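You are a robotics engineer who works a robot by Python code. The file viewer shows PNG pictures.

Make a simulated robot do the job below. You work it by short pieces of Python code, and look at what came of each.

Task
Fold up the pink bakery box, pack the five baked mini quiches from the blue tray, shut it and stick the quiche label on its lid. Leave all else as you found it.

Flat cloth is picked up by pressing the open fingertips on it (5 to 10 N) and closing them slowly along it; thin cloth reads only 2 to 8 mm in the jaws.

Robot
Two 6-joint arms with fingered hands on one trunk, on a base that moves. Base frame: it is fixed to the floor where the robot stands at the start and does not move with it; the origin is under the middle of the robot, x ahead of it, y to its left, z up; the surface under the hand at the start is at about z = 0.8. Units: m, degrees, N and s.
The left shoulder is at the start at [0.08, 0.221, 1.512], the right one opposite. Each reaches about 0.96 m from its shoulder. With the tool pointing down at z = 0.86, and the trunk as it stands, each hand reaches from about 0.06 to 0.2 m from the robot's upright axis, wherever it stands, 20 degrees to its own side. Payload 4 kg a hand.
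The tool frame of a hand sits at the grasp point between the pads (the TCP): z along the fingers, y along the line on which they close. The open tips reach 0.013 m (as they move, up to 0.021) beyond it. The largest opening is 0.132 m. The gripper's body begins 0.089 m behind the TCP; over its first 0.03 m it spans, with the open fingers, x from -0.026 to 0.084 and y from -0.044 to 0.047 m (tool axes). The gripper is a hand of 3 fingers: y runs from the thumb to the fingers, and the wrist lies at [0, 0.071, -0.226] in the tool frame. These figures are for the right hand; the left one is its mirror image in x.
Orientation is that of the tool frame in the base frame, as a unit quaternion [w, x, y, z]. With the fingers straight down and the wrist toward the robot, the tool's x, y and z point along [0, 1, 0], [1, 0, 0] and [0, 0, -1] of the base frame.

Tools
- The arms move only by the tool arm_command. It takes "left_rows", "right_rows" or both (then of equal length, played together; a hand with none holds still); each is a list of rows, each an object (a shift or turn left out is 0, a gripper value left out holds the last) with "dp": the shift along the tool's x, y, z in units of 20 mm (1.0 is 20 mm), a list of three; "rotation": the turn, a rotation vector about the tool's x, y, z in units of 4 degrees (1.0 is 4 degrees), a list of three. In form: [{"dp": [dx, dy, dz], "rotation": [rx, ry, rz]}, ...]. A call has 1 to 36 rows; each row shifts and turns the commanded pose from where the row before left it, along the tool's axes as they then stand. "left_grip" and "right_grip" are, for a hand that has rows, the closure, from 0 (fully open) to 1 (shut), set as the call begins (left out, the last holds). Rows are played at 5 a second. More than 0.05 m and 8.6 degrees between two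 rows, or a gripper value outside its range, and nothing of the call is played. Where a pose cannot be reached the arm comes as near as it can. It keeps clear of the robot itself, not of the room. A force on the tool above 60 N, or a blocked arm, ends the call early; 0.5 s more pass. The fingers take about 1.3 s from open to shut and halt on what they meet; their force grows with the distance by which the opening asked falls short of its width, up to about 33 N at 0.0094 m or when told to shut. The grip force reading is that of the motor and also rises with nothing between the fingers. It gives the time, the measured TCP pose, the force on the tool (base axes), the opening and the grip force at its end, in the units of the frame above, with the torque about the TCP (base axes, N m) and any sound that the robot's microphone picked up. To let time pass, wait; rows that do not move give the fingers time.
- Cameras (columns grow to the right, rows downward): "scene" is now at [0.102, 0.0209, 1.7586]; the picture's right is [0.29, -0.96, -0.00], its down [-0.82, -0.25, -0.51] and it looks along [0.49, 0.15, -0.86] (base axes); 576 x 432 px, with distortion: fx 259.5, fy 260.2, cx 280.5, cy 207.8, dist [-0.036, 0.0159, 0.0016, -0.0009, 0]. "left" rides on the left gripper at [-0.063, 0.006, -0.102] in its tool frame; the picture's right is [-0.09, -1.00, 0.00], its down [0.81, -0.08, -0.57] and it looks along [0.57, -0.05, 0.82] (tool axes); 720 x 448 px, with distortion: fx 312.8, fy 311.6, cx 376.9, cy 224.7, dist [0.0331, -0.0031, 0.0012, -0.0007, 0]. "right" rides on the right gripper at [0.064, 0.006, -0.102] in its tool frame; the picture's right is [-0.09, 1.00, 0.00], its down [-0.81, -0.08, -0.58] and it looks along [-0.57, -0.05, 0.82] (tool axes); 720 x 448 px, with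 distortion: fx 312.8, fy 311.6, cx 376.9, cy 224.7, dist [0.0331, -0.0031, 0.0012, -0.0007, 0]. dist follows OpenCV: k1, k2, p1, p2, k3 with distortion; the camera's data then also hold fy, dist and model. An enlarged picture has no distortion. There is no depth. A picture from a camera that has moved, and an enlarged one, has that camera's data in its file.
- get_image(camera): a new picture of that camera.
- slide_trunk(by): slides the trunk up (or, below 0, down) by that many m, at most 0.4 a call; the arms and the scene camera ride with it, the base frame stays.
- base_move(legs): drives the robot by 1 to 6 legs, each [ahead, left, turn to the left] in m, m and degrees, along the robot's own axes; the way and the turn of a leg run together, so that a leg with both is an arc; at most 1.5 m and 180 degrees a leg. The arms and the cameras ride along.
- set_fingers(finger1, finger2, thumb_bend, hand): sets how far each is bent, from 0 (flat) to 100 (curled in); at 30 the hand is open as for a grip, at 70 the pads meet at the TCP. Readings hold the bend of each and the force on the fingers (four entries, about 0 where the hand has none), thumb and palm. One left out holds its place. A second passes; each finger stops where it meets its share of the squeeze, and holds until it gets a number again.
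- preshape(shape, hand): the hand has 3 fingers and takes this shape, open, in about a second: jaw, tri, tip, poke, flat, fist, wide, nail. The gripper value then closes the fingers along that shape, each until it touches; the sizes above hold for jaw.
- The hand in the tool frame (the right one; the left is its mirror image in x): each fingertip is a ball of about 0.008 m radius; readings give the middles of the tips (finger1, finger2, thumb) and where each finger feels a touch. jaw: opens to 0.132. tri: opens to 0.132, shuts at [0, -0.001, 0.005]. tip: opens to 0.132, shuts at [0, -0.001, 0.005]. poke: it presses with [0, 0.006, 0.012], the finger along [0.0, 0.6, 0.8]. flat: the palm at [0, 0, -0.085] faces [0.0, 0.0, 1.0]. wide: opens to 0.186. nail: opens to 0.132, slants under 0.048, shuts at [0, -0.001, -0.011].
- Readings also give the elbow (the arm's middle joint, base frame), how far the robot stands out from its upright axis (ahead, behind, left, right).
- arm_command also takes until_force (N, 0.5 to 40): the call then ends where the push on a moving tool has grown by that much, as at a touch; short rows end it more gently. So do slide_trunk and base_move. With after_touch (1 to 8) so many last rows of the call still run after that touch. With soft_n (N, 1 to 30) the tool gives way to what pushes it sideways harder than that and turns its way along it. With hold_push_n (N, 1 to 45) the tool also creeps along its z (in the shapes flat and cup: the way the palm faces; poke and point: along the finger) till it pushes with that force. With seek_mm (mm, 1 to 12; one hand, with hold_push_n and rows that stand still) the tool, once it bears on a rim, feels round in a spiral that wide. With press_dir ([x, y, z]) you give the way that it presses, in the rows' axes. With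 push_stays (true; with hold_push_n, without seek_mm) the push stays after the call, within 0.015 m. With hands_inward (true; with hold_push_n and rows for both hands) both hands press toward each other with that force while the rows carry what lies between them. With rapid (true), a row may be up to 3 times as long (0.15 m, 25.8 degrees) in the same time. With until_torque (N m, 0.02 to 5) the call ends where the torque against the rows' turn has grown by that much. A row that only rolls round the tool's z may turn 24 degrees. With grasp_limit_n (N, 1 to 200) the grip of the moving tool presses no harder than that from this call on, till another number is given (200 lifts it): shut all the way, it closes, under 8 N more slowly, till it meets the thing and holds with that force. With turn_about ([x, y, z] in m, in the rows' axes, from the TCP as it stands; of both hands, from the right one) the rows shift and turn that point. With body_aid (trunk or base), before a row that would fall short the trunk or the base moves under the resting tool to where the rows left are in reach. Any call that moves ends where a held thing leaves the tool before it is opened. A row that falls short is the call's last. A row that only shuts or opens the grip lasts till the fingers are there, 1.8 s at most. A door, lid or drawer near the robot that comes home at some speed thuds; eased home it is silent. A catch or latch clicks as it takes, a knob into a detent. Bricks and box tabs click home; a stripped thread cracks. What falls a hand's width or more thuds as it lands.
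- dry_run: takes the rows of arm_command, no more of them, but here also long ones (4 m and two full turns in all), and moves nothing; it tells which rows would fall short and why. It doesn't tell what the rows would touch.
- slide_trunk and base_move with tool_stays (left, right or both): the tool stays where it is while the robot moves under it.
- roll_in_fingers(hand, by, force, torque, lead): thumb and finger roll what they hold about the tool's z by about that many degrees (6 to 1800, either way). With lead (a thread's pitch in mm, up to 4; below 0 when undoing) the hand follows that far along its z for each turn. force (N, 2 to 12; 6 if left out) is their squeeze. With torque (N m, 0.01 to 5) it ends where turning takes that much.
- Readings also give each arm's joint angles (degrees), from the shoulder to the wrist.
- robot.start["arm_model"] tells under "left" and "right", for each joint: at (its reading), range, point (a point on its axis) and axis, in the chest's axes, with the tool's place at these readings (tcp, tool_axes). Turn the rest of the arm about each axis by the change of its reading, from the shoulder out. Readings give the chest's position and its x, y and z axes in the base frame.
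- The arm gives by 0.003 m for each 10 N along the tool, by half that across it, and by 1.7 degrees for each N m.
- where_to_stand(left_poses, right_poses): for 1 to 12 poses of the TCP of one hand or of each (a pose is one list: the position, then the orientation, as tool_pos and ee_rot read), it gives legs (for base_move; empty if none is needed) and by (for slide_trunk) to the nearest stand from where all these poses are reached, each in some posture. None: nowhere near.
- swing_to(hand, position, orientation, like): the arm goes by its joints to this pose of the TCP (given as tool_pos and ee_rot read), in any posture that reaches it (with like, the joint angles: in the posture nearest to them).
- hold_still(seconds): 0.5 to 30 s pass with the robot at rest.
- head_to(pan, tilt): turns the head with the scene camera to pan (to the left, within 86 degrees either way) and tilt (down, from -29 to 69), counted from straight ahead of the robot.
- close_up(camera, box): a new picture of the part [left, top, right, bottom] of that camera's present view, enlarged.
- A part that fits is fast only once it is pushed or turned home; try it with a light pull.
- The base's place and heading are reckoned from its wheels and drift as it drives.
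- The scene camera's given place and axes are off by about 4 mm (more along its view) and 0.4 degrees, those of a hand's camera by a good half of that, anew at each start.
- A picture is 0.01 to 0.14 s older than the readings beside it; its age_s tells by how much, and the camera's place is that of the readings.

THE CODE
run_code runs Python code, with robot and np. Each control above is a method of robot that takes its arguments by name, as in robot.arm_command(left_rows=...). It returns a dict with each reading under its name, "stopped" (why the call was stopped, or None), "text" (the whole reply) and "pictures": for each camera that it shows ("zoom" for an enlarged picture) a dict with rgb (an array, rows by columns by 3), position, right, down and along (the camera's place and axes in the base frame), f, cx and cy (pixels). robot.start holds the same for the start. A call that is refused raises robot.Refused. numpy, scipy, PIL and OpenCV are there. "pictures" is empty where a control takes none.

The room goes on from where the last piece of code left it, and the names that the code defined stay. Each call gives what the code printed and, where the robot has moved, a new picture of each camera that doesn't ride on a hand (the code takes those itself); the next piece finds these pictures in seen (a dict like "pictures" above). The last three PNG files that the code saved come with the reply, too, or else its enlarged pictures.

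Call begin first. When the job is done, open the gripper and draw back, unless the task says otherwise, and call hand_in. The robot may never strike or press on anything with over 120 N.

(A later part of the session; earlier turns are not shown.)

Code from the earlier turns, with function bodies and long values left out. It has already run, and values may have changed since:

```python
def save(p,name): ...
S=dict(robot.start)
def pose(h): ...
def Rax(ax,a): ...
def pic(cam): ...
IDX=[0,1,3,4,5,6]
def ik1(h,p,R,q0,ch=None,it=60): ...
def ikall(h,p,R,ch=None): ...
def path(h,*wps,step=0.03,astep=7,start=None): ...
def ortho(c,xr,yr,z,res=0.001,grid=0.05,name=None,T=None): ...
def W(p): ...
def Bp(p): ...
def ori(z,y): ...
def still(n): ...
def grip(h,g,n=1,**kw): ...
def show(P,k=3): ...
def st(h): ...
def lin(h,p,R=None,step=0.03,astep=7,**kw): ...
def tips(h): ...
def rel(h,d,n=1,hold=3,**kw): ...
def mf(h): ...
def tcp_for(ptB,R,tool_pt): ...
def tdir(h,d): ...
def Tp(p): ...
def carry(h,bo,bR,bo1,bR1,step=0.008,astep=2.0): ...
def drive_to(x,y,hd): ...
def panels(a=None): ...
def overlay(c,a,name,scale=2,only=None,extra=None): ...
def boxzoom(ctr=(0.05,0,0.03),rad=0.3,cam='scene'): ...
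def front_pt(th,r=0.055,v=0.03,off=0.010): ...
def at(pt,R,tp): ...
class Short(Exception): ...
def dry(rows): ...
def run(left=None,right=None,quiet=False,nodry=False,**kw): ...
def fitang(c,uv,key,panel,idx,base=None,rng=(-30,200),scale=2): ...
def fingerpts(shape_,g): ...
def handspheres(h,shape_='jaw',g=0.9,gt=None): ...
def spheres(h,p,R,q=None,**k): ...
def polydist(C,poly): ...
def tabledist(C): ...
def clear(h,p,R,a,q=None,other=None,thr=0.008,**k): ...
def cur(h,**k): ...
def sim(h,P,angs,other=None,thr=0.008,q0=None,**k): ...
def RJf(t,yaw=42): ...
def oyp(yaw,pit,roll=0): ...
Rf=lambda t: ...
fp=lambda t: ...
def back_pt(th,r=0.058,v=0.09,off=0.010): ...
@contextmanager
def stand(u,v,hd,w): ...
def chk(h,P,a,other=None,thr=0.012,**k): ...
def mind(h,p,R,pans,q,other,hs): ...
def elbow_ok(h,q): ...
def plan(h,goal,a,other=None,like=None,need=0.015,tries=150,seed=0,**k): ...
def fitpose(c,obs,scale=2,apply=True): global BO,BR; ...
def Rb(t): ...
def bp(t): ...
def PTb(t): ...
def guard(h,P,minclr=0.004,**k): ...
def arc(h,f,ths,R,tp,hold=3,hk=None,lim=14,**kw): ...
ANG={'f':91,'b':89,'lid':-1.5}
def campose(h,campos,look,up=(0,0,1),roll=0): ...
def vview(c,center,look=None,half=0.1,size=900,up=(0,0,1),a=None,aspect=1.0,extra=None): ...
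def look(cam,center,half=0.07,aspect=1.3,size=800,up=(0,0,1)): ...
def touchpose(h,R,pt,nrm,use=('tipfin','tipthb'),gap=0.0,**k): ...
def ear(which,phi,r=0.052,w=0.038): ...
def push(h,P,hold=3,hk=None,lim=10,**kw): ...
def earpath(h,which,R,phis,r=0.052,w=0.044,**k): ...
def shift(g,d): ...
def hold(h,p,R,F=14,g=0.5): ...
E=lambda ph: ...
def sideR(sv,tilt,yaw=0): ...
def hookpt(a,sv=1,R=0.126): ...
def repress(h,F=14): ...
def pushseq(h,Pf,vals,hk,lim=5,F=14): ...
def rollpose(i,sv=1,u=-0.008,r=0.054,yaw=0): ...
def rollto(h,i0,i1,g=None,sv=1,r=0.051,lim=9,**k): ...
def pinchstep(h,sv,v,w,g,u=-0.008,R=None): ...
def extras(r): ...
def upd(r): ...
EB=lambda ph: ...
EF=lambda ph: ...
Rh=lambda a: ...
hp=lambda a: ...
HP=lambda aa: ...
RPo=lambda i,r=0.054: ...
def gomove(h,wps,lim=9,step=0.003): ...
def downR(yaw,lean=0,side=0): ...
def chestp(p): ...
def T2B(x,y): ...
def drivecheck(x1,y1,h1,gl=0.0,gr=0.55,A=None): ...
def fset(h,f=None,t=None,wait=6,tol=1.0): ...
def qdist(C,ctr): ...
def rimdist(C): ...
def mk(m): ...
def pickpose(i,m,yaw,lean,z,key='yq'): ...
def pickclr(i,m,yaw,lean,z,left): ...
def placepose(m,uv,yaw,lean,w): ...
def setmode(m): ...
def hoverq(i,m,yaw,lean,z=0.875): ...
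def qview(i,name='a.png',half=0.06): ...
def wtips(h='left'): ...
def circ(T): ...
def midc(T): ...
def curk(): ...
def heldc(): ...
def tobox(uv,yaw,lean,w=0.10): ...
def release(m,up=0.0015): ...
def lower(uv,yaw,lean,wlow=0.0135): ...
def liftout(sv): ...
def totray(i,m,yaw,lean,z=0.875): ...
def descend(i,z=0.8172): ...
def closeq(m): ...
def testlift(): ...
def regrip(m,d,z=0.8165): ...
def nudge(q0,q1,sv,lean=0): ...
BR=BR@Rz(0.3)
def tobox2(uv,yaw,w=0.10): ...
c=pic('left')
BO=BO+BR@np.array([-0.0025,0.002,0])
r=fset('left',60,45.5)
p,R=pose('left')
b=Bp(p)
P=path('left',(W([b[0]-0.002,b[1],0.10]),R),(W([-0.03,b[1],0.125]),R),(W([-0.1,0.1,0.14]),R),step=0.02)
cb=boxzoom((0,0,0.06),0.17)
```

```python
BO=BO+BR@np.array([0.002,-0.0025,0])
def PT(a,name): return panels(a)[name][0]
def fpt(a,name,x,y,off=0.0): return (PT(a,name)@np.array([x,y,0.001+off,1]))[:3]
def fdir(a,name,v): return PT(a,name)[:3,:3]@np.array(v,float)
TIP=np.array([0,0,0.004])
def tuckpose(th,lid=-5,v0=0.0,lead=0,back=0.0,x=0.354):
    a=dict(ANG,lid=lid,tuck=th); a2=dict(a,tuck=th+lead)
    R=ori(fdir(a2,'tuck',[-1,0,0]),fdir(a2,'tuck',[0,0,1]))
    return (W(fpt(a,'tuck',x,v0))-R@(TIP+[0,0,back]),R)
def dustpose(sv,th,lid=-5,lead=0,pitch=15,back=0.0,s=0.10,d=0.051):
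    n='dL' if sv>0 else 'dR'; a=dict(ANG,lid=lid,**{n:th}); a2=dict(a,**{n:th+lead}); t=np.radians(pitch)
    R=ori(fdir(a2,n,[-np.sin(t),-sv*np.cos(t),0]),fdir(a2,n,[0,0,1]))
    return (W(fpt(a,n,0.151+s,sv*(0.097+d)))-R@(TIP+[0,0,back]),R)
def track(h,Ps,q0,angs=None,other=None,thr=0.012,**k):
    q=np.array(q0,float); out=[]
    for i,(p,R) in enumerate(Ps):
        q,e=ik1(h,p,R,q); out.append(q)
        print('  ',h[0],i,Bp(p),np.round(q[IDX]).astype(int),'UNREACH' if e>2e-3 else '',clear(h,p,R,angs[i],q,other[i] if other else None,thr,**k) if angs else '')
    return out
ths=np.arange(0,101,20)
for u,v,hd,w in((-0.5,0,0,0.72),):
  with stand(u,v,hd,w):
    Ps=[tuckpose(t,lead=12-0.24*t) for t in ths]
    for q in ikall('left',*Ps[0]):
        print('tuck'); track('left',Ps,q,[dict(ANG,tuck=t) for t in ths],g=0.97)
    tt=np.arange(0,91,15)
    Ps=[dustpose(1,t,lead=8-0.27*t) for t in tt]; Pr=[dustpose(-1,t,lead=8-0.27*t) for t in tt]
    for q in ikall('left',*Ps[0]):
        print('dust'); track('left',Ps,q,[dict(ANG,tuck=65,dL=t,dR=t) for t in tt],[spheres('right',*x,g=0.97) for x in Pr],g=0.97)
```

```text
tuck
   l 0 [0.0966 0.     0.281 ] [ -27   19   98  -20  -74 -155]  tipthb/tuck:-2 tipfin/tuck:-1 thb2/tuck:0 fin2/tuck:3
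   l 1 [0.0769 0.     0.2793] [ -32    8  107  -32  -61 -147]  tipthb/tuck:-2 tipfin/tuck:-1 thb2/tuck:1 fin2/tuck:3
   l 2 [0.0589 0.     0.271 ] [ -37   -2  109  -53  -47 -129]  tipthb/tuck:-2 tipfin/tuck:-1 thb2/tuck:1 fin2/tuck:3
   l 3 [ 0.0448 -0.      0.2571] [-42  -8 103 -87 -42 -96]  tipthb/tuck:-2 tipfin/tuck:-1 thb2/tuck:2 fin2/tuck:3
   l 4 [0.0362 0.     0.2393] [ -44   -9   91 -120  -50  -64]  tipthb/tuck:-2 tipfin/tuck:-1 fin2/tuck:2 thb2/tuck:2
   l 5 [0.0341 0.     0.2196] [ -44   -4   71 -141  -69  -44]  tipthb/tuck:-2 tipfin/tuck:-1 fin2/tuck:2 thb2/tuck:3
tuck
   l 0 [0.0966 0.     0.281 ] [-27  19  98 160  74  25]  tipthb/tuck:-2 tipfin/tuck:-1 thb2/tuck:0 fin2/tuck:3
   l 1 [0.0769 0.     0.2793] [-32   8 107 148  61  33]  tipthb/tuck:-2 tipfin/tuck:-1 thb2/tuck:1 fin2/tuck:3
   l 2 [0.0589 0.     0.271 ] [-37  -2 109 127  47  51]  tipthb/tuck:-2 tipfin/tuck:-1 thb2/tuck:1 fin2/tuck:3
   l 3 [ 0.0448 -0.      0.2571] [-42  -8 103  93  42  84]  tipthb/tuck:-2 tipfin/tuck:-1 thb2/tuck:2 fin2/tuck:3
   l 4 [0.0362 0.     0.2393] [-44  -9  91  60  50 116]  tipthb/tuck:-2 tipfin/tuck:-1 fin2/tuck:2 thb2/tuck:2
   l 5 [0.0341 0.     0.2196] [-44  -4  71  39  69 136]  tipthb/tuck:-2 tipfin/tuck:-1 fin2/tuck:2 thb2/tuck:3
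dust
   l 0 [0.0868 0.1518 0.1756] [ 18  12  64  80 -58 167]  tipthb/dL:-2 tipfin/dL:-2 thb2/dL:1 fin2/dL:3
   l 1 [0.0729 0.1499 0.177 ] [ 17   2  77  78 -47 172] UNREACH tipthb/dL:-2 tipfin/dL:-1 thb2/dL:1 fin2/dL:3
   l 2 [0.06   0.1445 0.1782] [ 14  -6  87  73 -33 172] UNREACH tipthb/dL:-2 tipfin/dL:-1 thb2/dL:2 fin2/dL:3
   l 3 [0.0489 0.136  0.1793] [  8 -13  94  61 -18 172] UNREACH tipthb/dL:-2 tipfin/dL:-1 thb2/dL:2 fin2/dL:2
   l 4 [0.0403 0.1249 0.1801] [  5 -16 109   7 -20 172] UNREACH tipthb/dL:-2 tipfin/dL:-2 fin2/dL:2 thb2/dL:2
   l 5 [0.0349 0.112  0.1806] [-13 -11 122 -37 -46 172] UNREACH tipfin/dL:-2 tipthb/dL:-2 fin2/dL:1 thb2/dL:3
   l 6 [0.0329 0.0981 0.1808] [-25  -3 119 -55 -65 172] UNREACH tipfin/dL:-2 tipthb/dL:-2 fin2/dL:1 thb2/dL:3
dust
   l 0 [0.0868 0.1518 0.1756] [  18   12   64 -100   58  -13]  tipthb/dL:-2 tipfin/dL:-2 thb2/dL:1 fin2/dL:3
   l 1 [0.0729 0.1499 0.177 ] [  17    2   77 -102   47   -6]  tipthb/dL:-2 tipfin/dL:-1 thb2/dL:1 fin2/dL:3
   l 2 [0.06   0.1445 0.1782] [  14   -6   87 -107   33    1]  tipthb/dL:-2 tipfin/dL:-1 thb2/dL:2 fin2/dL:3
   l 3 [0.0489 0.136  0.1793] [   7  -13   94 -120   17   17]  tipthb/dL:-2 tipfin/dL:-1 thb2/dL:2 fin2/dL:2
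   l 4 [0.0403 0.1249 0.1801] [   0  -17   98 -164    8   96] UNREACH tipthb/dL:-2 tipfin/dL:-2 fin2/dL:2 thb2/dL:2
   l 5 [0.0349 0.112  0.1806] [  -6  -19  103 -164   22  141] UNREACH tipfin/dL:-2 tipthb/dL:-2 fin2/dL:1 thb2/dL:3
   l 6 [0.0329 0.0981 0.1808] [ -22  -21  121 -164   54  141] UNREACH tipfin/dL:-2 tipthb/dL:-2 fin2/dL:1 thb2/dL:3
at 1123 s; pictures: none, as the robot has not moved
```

```python
def dustpose(sv,th,lid=-5,rot=None,lean=17,back=0.0,s=0.108,d=0.05):
    n='dL' if sv>0 else 'dR'; a=dict(ANG,lid=lid,**{n:th})
    if rot is None: rot=18+0.62*th
    M=PT(a,'lid')[:3,:3]   # lid axes: x up the lid, y left, z inner normal
    up,left,nn=M[:,0],M[:,1],M[:,2]
    R0=np.array([np.cross(nn,-up),nn,-up]).T
    R=BR@Rax(nn,sv*lean)@Rax(up,sv*rot)@R0
    return (W(fpt(a,n,0.151+s,sv*(0.097+d)))-R@(TIP+[0,0,back]),R)
p,R=dustpose(1,90); print(BR.T@R)
tt=np.arange(0,91,15)
for u,v,hd,w in((-0.5,0,0,0.72),(-0.54,0,0,0.68)):
  with stand(u,v,hd,w):
    Ps=[dustpose(1,t) for t in tt]; Pr=[dustpose(-1,t) for t in tt]
    for q in ikall('left',*Ps[0]):
        if q[5]>0: continue
        print('dust'); track('left',Ps,q,[dict(ANG,dL=t,dR=t) for t in tt],[spheres('right',*x,g=0.97) for x in Pr],g=0.97)
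```

```text
[[ 0.9637 -0.2508 -0.0917]
 [-0.2668 -0.9183 -0.2924]
 [-0.0108  0.3062 -0.9519]]
dust
   l 0 [0.0884 0.1482 0.1863] [  -3   14   90    0  -72 -153]  tipfin/dL:-5 tipthb/dL:-2 fin2/dL:-2 thb2/dL:1
   l 1 [0.0755 0.1465 0.1875] [  -5   13   92   -6  -76 -143]  tipfin/dL:-4 tipthb/dL:-2 fin2/dL:-1 thb2/dL:2
   l 2 [0.0635 0.1415 0.1887] [  -7   12   94  -11  -81 -133]  tipfin/dL:-3 tipthb/dL:-2 fin2/dL:0 thb2/dL:2
   l 3 [0.0532 0.1335 0.1897] [  -9   12   94  -16  -87 -124]  tipthb/dL:-2 tipfin/dL:-2 fin2/dL:1 thb2/dL:3
   l 4 [0.0453 0.1232 0.1905] [ -11   13   93  -19  -93 -115]  tipfin/dL:-2 tipthb/dL:-2 fin2/dL:1 thb2/dL:3
   l 5 [0.0403 0.1111 0.1909] [ -13   14   92  -22  -99 -106]  tipfin/dL:-4 tipthb/dL:-2 fin2/dL:-1 thb2/dL:3
   l 6 [0.0386 0.0982 0.1911] [ -15   16   89  -23 -105  -97]  tipfin/dL:-5 fin2/dL:-2 tipthb/dL:-2 thb2/dL:2 fin1/dL:12
dust
   l 0 [0.0884 0.1482 0.1863] [  -3   21   87    0  -76 -153]  tipfin/dL:-5 tipthb/dL:-2 fin2/dL:-2 thb2/dL:1
   l 1 [0.0755 0.1465 0.1875] [  -4   20   89   -6  -80 -143]  tipfin/dL:-4 tipthb/dL:-2 fin2/dL:-1 thb2/dL:2
   l 2 [0.0635 0.1415 0.1887] [  -6   20   90  -11  -85 -134]  tipfin/dL:-3 tipthb/dL:-2 fin2/dL:0 thb2/dL:2
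   l 3 [0.0532 0.1335 0.1897] [  -8   20   91  -15  -90 -125]  tipthb/dL:-2 tipfin/dL:-2 fin2/dL:1 thb2/dL:3
   l 4 [0.0453 0.1232 0.1905] [ -10   20   90  -19  -96 -117]  tipfin/dL:-2 tipthb/dL:-2 fin2/dL:1 thb2/dL:3
   l 5 [0.0403 0.1111 0.1909] [ -12   22   88  -22 -102 -108]  tipfin/dL:-4 tipthb/dL:-2 fin2/dL:-1 thb2/dL:3
   l 6 [0.0386 0.0982 0.1911] [ -13   23   85  -23 -107  -99]  tipfin/dL:-5 fin2/dL:-2 tipthb/dL:-2 thb2/dL:2 fin1/dL:12
at 1123 s; pictures: none, as the robot has not moved
```

```python
zl2=robot.close_up(camera='scene',box=[368,175,428,225])['pictures']['zoom']; save(zl2,'a.png')
r=grip('left',0.6,1,grasp_limit_n=10); r=grip('right',0.6,1,grasp_limit_n=10)
qrest=[18,-20,0,128,-5,-75,-150]
P=plan('right',qrest,ANG,cur('left',g=0.6),need=0.05,g=0.6); run(right=P,quiet=True); st('right')
P=plan('left',[35,-15,0,125,20,-80,116],ANG,cur('right',g=0.6),need=0.05,g=0.6); run(left=P,quiet=True); st('left')
P=plan('left',qrest,ANG,cur('right',g=0.6),need=0.05,g=0.6); run(left=P,quiet=True); st('left')
```

```text
plan right try 7 rows 34 q1 [  18.  -20.  128.   -5.  -75. -150.] end clearance 0.147
Traceback (most recent call last):
  File "code174", line 5, in <module>
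    P=plan('right',qrest,ANG,cur('left',g=0.6),need=0.05,g=0.6); run(right=P,quiet=True); st('right')
                                                                 ~~~^^^^^^^^^^^^^^^^^^^^
  File "code40", line 23, in run
    if 'out of reach' in r['text']: raise Short([l for l in r['text'].split('\n') if 'out of reach' in l])
                                    ^^^^^^^^^^^^^^^^^^^^^^^^^^^^^^^^^^^^^^^^^^^^^^^^^^^^^^^^^^^^^^^^^^^^^^
Short: ["right hand out of reach, approached as far as the arm can: row 22 (row 22: the arm can't take that pose from this posture; short by 0.021 m and 5.0 degrees)"]
at 1130 s; pictures: scene, a.png
```

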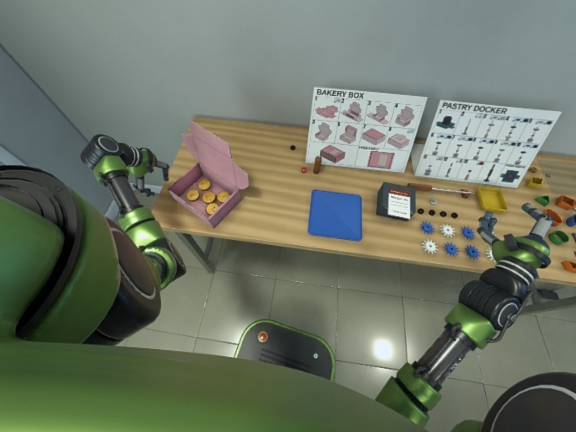

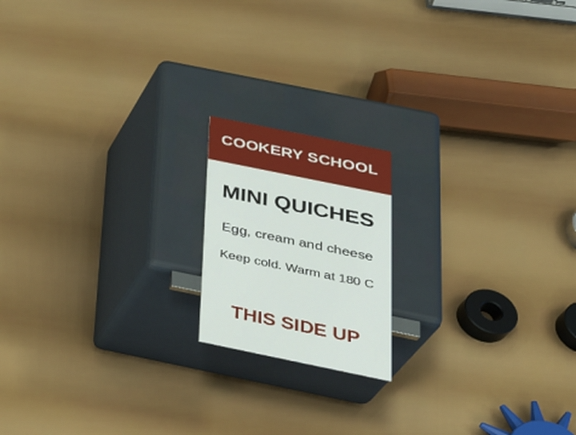

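```python
st('right'); print(pose('right')[0],[np.round(s[IDX]).astype(int).tolist() for s in ikall('right',*pose('right'))])
```

```text
right B [ 0.2944 -0.8117  0.3483] z [ 0.9437  0.2376 -0.2301] y [-0.3208  0.4887 -0.8113] F [ 0.107   0.2618 -0.4   ] w 0.0523 J [28.1, -17.8, 0.0, 127.2, -48.6, 1.3, -96.0] ff [0.0, 0.0, 0.0, 0.1, 0.1, 0.1]
[ 0.5164 -0.2529  1.1483] [[27, -17, 127, -60, 1, -85], [27, -17, 127, -13, 1, -132], [27, -17, 127, 133, -1, 82], [27, -17, 127, -48, 1, -97], [27, -17, 127, -21, 1, -124], [27, -17, 127, 158, -1, 57], [27, -17, 127, 6, 1, -151]]
at 1130 s; pictures: none, as the robot has not moved
```

```python
P=plan('right',[25,-18,0,127,-48,-30,-100],ANG,cur('left',g=0.6),need=0.05,g=0.6); run(right=P,quiet=True); st('right')
P=plan('right',qrest,ANG,cur('left',g=0.6),need=0.05,g=0.6); run(right=P,quiet=True); st('right')
P=plan('left',[35,-15,0,125,20,-80,116],ANG,cur('right',g=0.6),need=0.05,g=0.6); run(left=P,quiet=True); st('left')
P=plan('left',qrest,ANG,cur('right',g=0.6),need=0.05,g=0.6); run(left=P,quiet=True); st('left')
```

```text
plan right try 0 rows 4 q1 [  25.  -18.  127.  -48.  -30. -100.] end clearance 0.198
right B [ 0.2733 -0.871   0.2585] z [ 0.8339 -0.0222 -0.5515] y [-0.3812  0.6995 -0.6045] F [-0.7616  0.0056 -0.1   ] w 0.0523 J [24.7, -18.3, 0.0, 127.2, -48.7, -30.2, -99.4] ff [0.0, 0.0, 0.2, 0.0, 0.0, 0.0]
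plan right try 0 rows 11 q1 [  18.  -20.  128.   -5.  -75. -150.] end clearance 0.147
right B [ 0.108  -0.758   0.1091] z [-0.0429  0.2479 -0.9678] y [-0.9031  0.4047  0.1437] F [ 0.7412 -0.9902  0.6   ] w 0.0523 J [17.7, -19.5, 0.0, 127.6, -4.8, -74.9, -149.7] ff [0.0, 0.0, 0.0, 0.1, 0.0, 0.1]
plan left try 18 rows 15 q1 [ 35. -15. 125.  20. -80. 116.] end clearance 0.034
left B [-0.1284 -0.0899  0.1209] z [-0.1082  0.3133 -0.9435] y [-0.9886  0.0659  0.1353] F [-0.2084  0.2379 -0.2   ] w 0.0526 J [34.2, -15.3, 0.0, 125.3, 19.3, -79.4, 117.0] ff [0.0, 0.0, 0.0, 0.0, 0.1, 0.0]
plan left try 4 rows 40 q1 [  18.  -20.  128.   -5.  -75. -150.] end clearance 0.069
left B [-0.0871 -0.2128  0.1062] z [ 0.1109 -0.2206 -0.969 ] y [-0.4629 -0.8743  0.146 ] F [-0.6933  0.3596 -0.9   ] w 0.0526 J [18.8, -20.0, 0.0, 127.7, -4.6, -74.8, -150.9] ff [0.0, 0.0, 0.0, 0.0, 0.0, 0.1]
at 1147 s; pictures: scene
```

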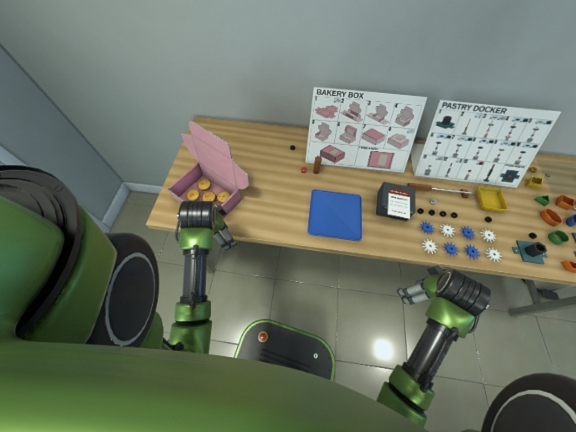

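```python
r=upd(robot.slide_trunk(by=float(1.52-S['chest position'][2]))); print(S['chest position'],S['trunk travel left (down, up)'])
hB=np.degrees(np.arctan2(BR[1,0],BR[0,0])); tgt=W([-0.505,0,0]); print(tgt,hB)
x0,y0,h0=S['robot x, y, heading']
d=drivecheck(0.0,0.62,h0,gl=0.6,gr=0.6)
if d>0.04:
    drive_to(0.0,0.62,h0)
    d=drivecheck(tgt[0],tgt[1],hB,gl=0.6,gr=0.6)
    if d>0.04: drive_to(tgt[0],tgt[1],hB)
r=upd(robot.head_to(pan=0,tilt=56))
cb=boxzoom((0.02,0,0.12),0.2); overlay(cb,ANG,'c.png',scale=2); print(Bp(S['chest position']))
```

```text
[0.009, 0.1811, 1.5207] [-0.773, 0.067]
[0.0936 0.805  0.8   ] -22.7794535185694
[[0.125 0.125 0.125 0.125 0.125 0.109 0.105 0.109 0.116 0.124 0.133 0.144 0.155 0.171 0.19  0.2  ]
 [0.211 0.211 0.211 0.211 0.211 0.209 0.207 0.206 0.202 0.2   0.198 0.195 0.193 0.191 0.191 0.194]]
[[-0.03661121256090775, 0.43852538024020915, 0]] None [0.0049, 0.6096, -4.3]
[[0.195 0.164 0.128 0.108 0.108 0.108 0.112 0.118 0.127 0.138 0.144 0.152 0.162 0.173 0.185 0.199]
 [0.193 0.212 0.239 0.273 0.273 0.265 0.258 0.252 0.245 0.238 0.232 0.226 0.22  0.215 0.207 0.193]]
[[0, 0, -18.4794535185694], [0.006161482780197868, 0.21453796102190417, 0]] None [0.0886, 0.8096, -22.3]
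[-0.5076  0.0002  0.72  ]
at 1156 s; pictures: scene, c.png
```

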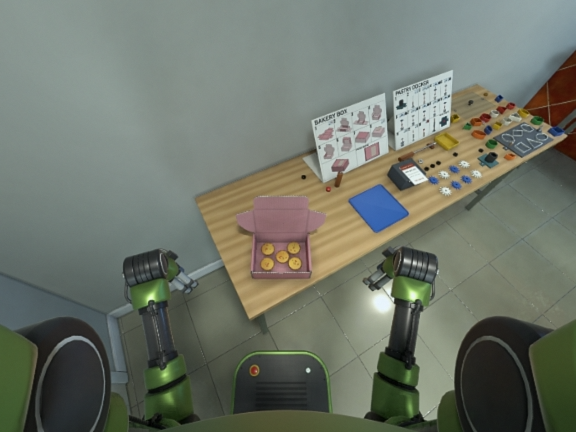

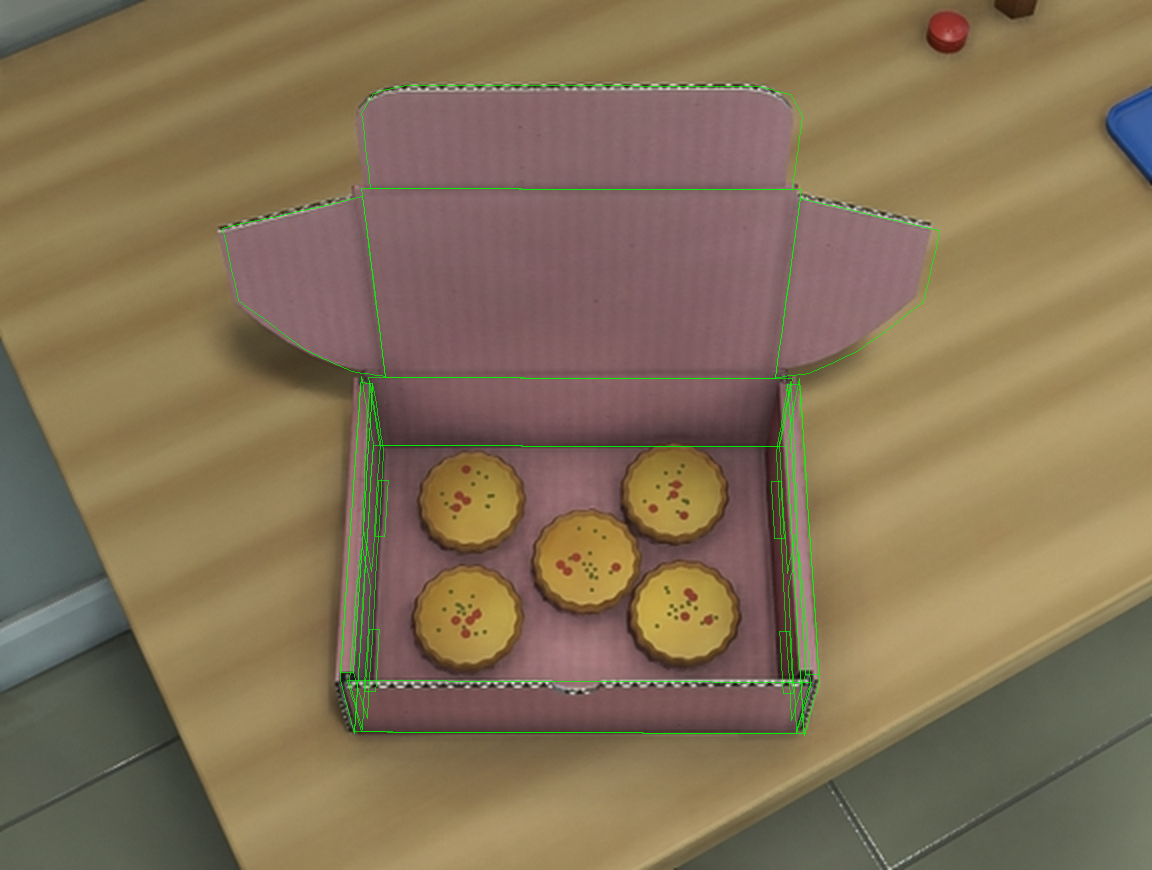

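```python
BO=BO+BR@np.array([-0.0005,0.002,0])
r=upd(robot.arm_command(left_rows=still(1),right_rows=still(1),left_grip=0.72,right_grip=0.72,grasp_limit_n=12))
def dustpose(sv,th,lid=-5,rot=None,lean=17,back=0.0,s=0.108,d=0.05):
    n='dL' if sv>0 else 'dR'; a=dict(ANG,lid=lid,**{n:th})
    if rot is None: rot=8+0.78*th
    M=PT(a,'lid')[:3,:3]; up,left,nn=M[:,0],M[:,1],M[:,2]
    R0=np.array([np.cross(nn,-up),nn,-up]).T
    R=BR@Rax(nn,sv*lean)@Rax(up,sv*rot)@R0
    return (W(fpt(a,n,0.151+s,sv*(0.097+d)))-R@(TIP+[0,0,back]),R)
for h,sv,o in(('left',1,'right'),('right',-1,'left')):
    P=plan(h,dustpose(sv,0,back=0.045),ANG,cur(o,g=0.72),like=[-3,14,0,90,0,-72,-160],need=0.02,g=0.72); run(**{h:P+[P[-1]]},quiet=True); st(h)
overlay(pic('left'),ANG,'a.png',scale=1.6); overlay(pic('right'),ANG,'b.png',scale=1.6)
cb=boxzoom((0.02,0,0.15),0.22); overlay(cb,ANG,'c.png',scale=2)
```

```text
plan left try 0 rows 8 q1 [  -0.   16.   94.    8.  -76. -165.] end clearance 0.027
left B [0.0917 0.162  0.2272] z [-0.0986 -0.291  -0.9516] y [-0.9803 -0.1359  0.1431] F [ 0.2858 -0.4223 -0.7   ] w 0.037 J [-0.5, 15.5, 0.0, 94.8, 8.0, -76.1, -164.7] ff [0.0, 0.0, 0.0, 0.1, 0.0, 0.1]
plan right try 0 rows 8 q1 [  -0.   16.   94.    8.  -76. -165.] end clearance 0.027
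right B [ 0.0937 -0.1623  0.2342] z [-0.0978  0.2921 -0.9514] y [-0.9812  0.1318  0.1413] F [0.3301 0.2471 0.3   ] w 0.0374 J [-0.1, 15.7, 0.0, 95.9, 7.9, -77.3, -164.5] ff [0.0, 0.0, 0.0, 0.0, 0.0, 0.0]
at 1163 s; pictures: scene, a.png, b.png, c.png
```

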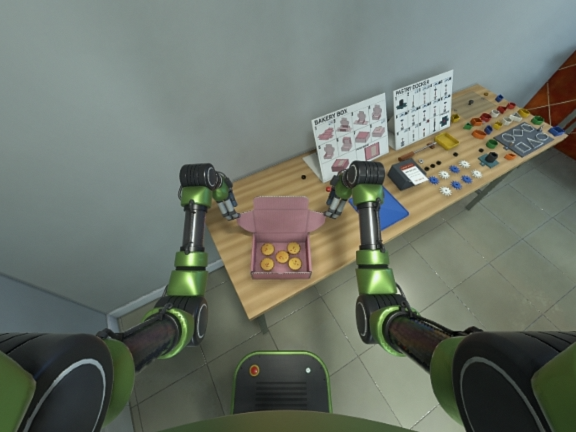

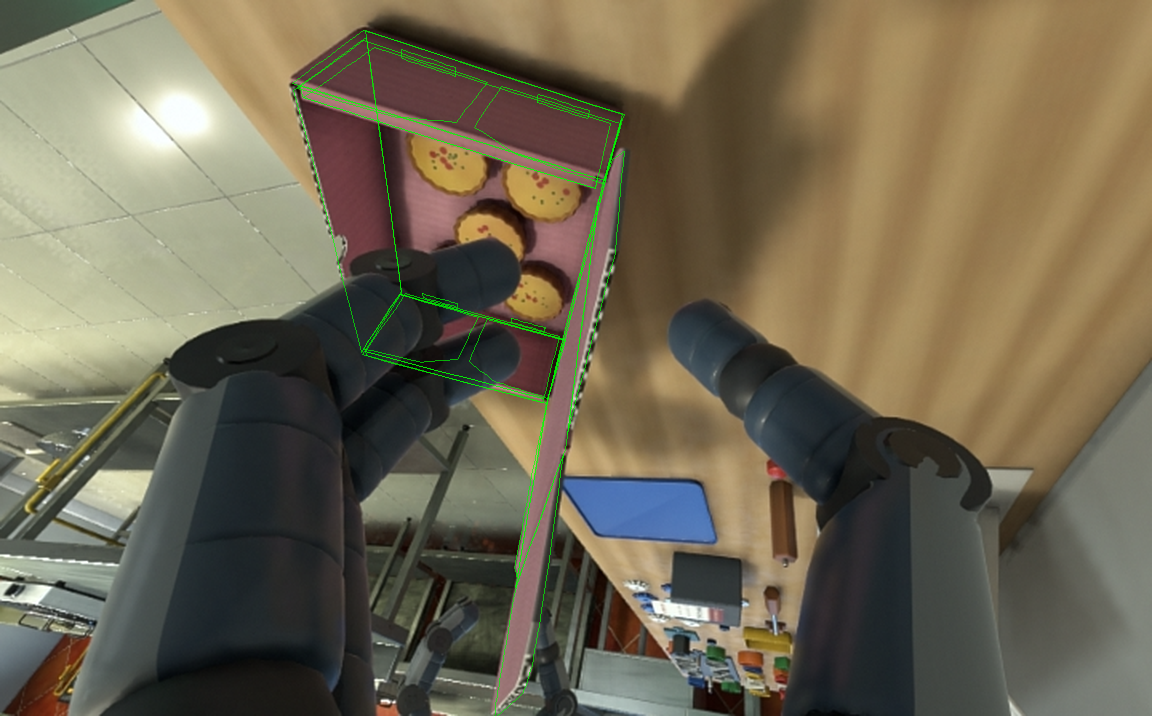

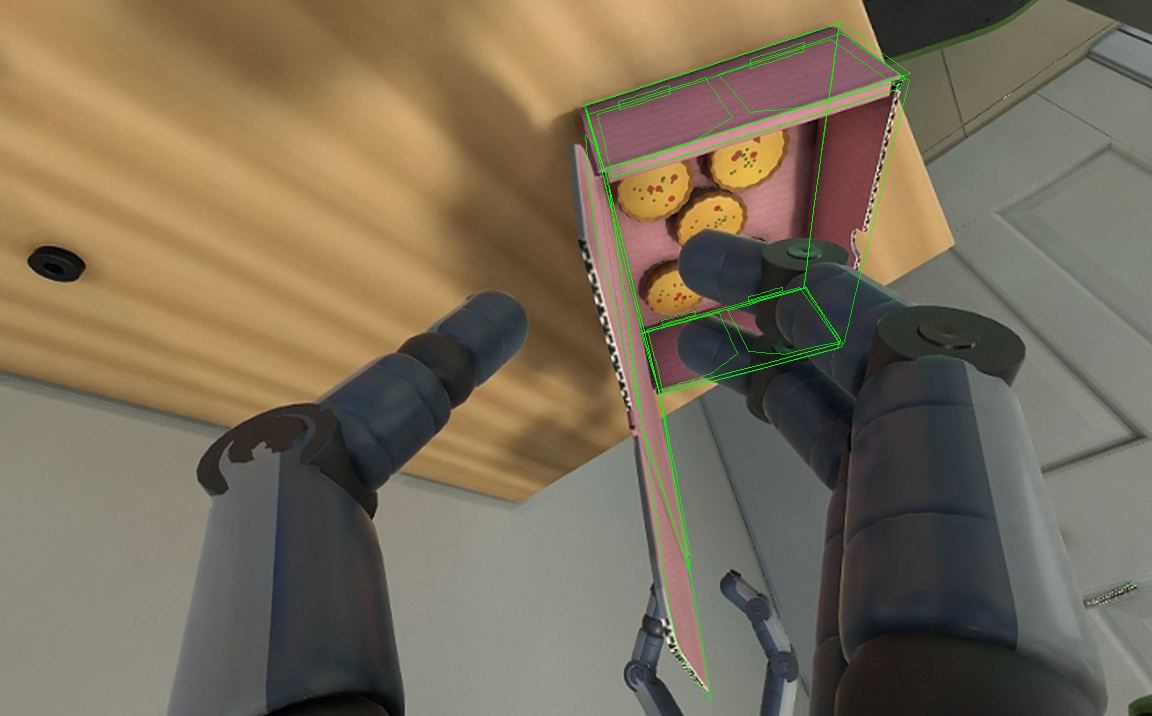

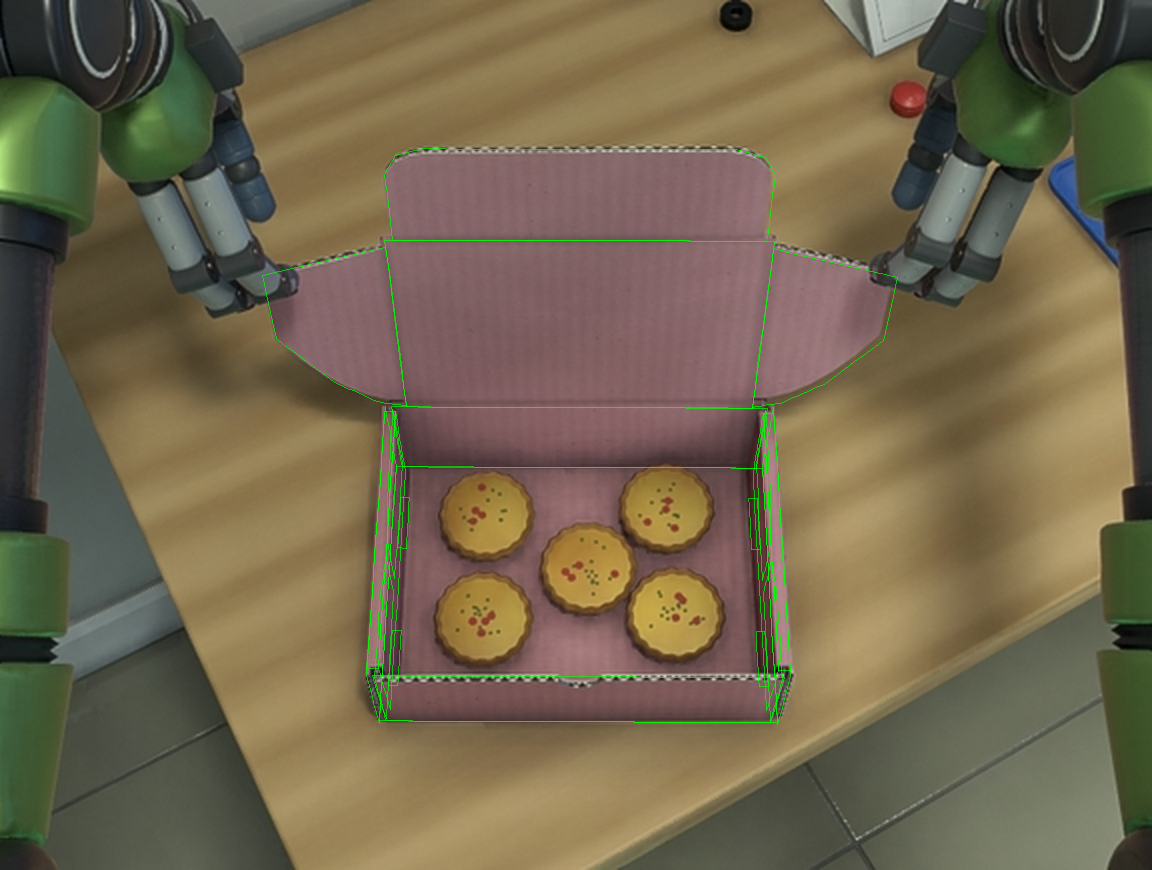

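```python
def both(Pl,Pr,hold=3,lim=None,step=0.006,**kw):
    L=path('left',*Pl,step=step,astep=3); Rr=path('right',*Pr,step=step,astep=3)
    n=max(len(L),len(Rr)); f=lambda X:[X[min(len(X)-1,int(round((i+1)*len(X)/n))-1)] if int(round((i+1)*len(X)/n))>0 else X[0] for i in range(n)]
    L,Rr=f(L),f(Rr)
    if lim: kw['until_force']=lim
    r=run(left=L+[L[-1]]*hold,right=Rr+[Rr[-1]]*hold,quiet=True,**kw)
    if r['stopped']: print(r['stopped'])
    for h in('left','right'): print(' ',h,Bp(pose(h)[0]),'F',np.round(mf(h) if not r['stopped'] else BR.T@np.array(S[h+'_wrist_force']),1),'w',S[h+'_width'],'ff',S[h+'_finger forces'])
    if r['stopped']: raise Short(r['stopped'])
    return r
DK=dict(s=0.105,d=0.047)
both([dustpose(1,0,**DK)],[dustpose(-1,0,**DK)],lim=4)
r=upd(robot.arm_command(left_rows=still(8),right_rows=still(8),left_grip=1.0,right_grip=1.0,grasp_limit_n=12)); st('left'); st('right')
both([dustpose(1,t,**DK) for t in(5,10,15,20,25,30)],[dustpose(-1,t,**DK) for t in(5,10,15,20,25,30)],lim=9)
A=dict(ANG,dL=30,dR=30)
overlay(pic('left'),A,'a.png',scale=1.6); overlay(pic('right'),A,'b.png',scale=1.6)
cb=boxzoom((0.02,0,0.15),0.22); overlay(cb,A,'c.png',scale=2)
```

```text
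left [0.088  0.1436 0.1827] F [ 0.1  0.  -0.1] w 0.037 ff [0.0, 0.0, 0.0, 0.1, 0.0, 0.0]
  right [ 0.087  -0.1439  0.179 ] F [-0.3 -0.2  0.1] w 0.0374 ff [0.0, 0.0, 0.0, 0.0, 0.1, 0.0]
left B [0.088  0.1435 0.1825] z [-0.0919 -0.2904 -0.9525] y [-0.9816 -0.1343  0.1357] F [ 0.0331 -0.8538  0.    ] w 0.0022 J [-2.8, 13.4, 0.0, 90.2, 6.9, -68.7, -163.4] ff [4.4, 5.3, 0.1, 0.0, 9.6, 0.0]
right B [ 0.087  -0.1439  0.1789] z [-0.0881  0.2918 -0.9524] y [-0.9826  0.1316  0.1312] F [0.4997 0.1014 0.1   ] w 0.0006 J [-2.3, 12.9, 0.0, 90.3, 7.0, -68.3, -163.5] ff [4.7, 5.5, 0.1, 0.0, 10.4, 0.0]
  left [0.0665 0.1404 0.1864] F [ 0.   4.5 -0.4] w 0.0027 ff [3.3, 6.1, 0.1, 0.1, 11.3, 0.0]
  right [ 0.0663 -0.1392  0.1846] F [-0.2 -4.  -1.3] w 0.0009 ff [4.5, 6.6, 0.0, 0.0, 12.4, 0.1]
at 1173 s; pictures: scene, a.png, b.png, c.png
```

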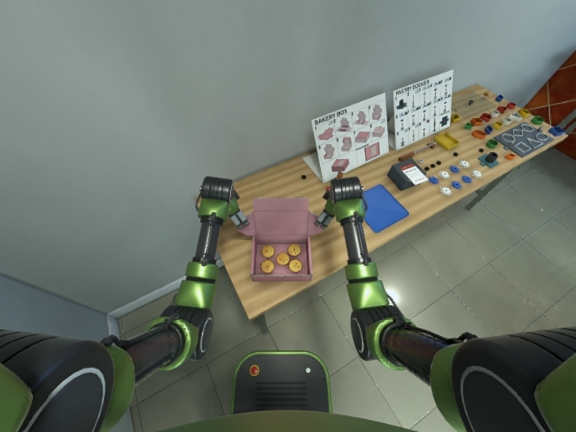

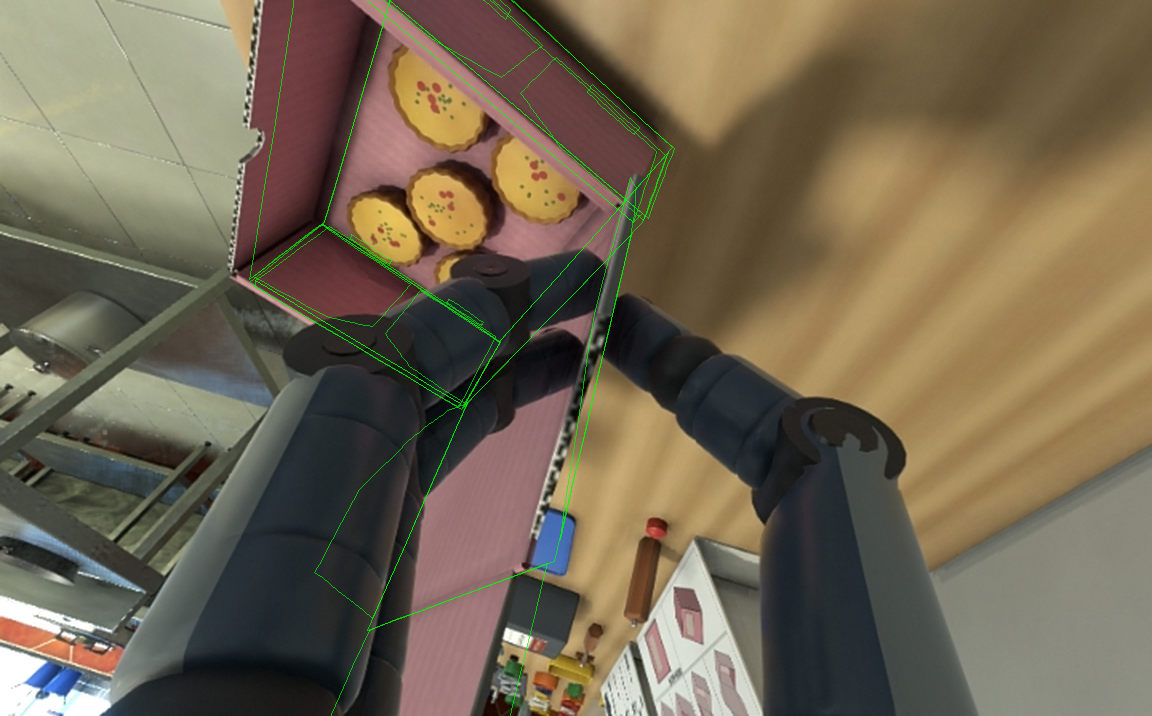

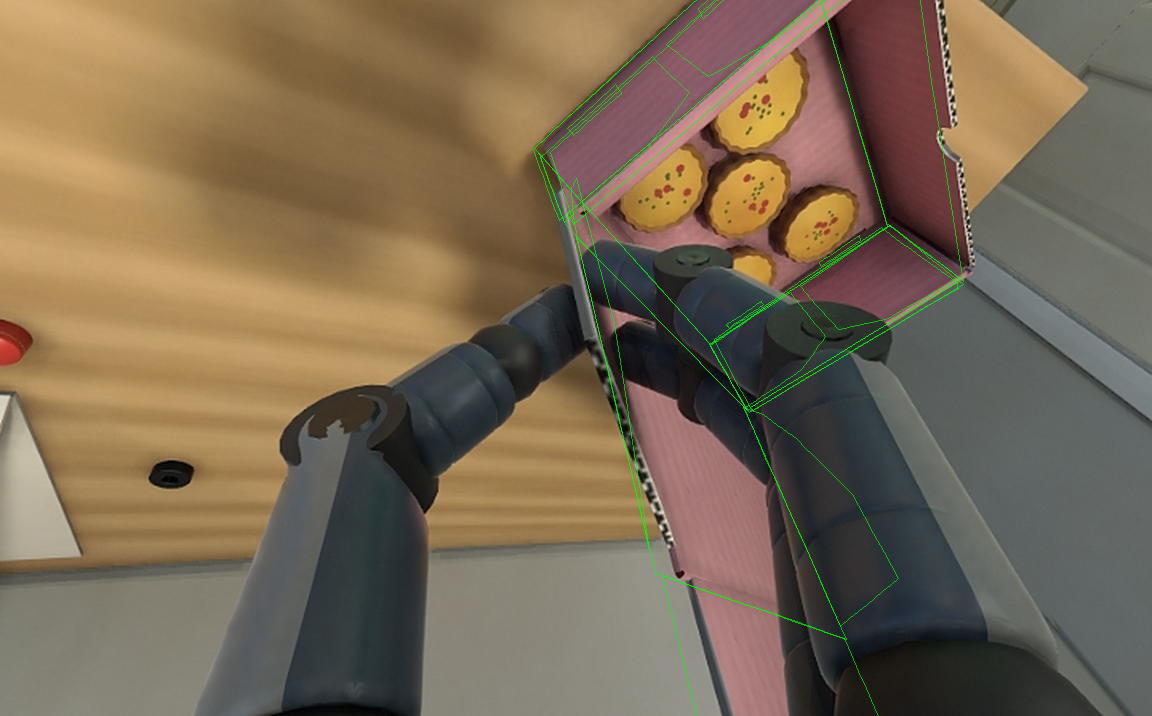

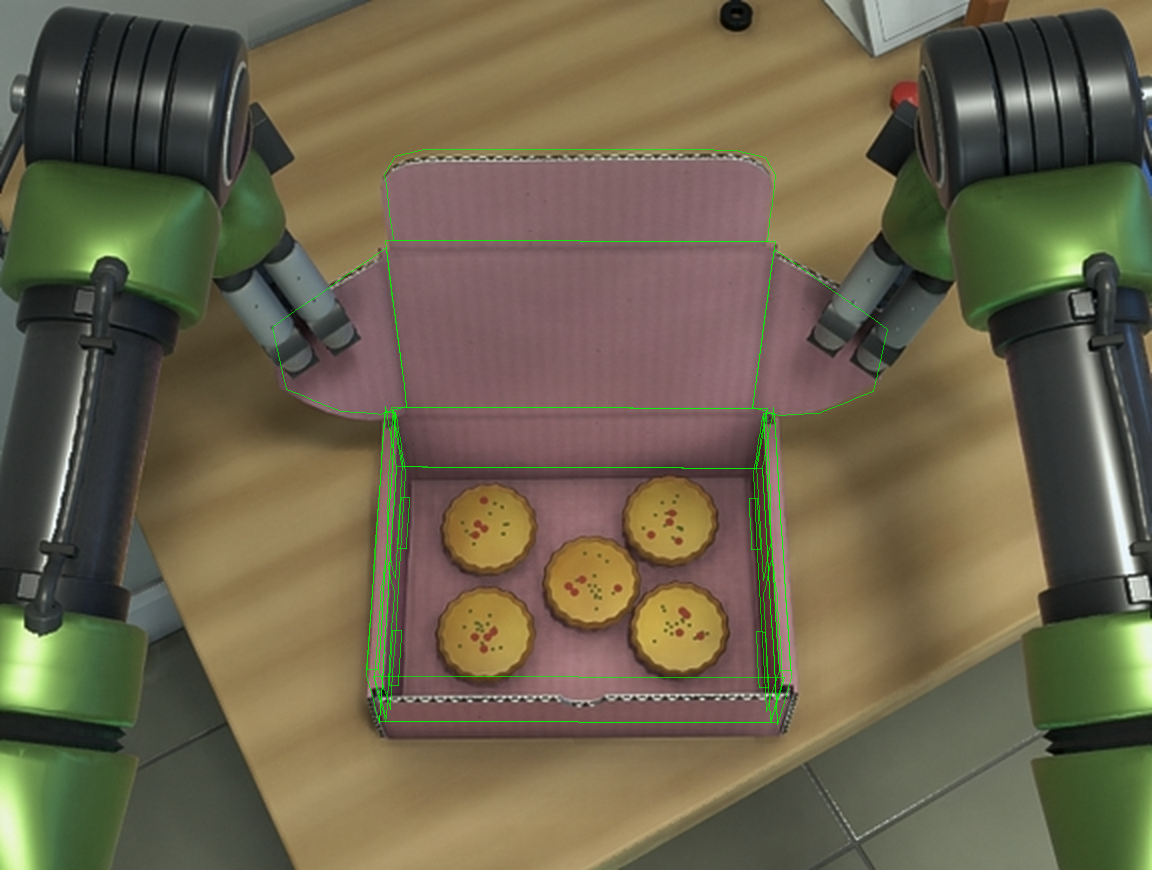

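```python
ts=np.arange(35,61,5); both([dustpose(1,t,**DK) for t in ts],[dustpose(-1,t,**DK) for t in ts],lim=7)
cb=boxzoom((0.02,0,0.15),0.22); overlay(cb,dict(ANG,dL=60,dR=60),'a.png',scale=2)
ts=np.arange(64,93,4); both([dustpose(1,t,**DK) for t in ts],[dustpose(-1,t,**DK) for t in ts],lim=7)
A=dict(ANG,dL=92,dR=92)
overlay(pic('left'),A,'b.png',scale=1.6)
cb=boxzoom((0.02,0,0.15),0.22); overlay(cb,A,'c.png',scale=2)
```

```text
left [0.047  0.1222 0.1864] F [ 0.1  4.1 -0.6] w 0.0021 ff [4.6, 3.6, 0.0, 0.1, 11.7, 0.0]
  right [ 0.0453 -0.1225  0.1878] F [-0.1 -3.9 -1.1] w 0.0 ff [6.1, 3.8, 0.0, 0.0, 13.1, 0.0]
  left [0.0401 0.0982 0.1887] F [0.1 4.7 0.3] w 0.0021 ff [7.2, 1.8, 0.0, 0.0, 13.5, 0.1]
  right [ 0.0432 -0.0972  0.1879] F [-0.4 -4.7 -1.2] w 0.0004 ff [8.7, 1.4, 0.0, 0.0, 14.7, 0.2]
at 1180 s; pictures: scene, a.png, b.png, c.png
```

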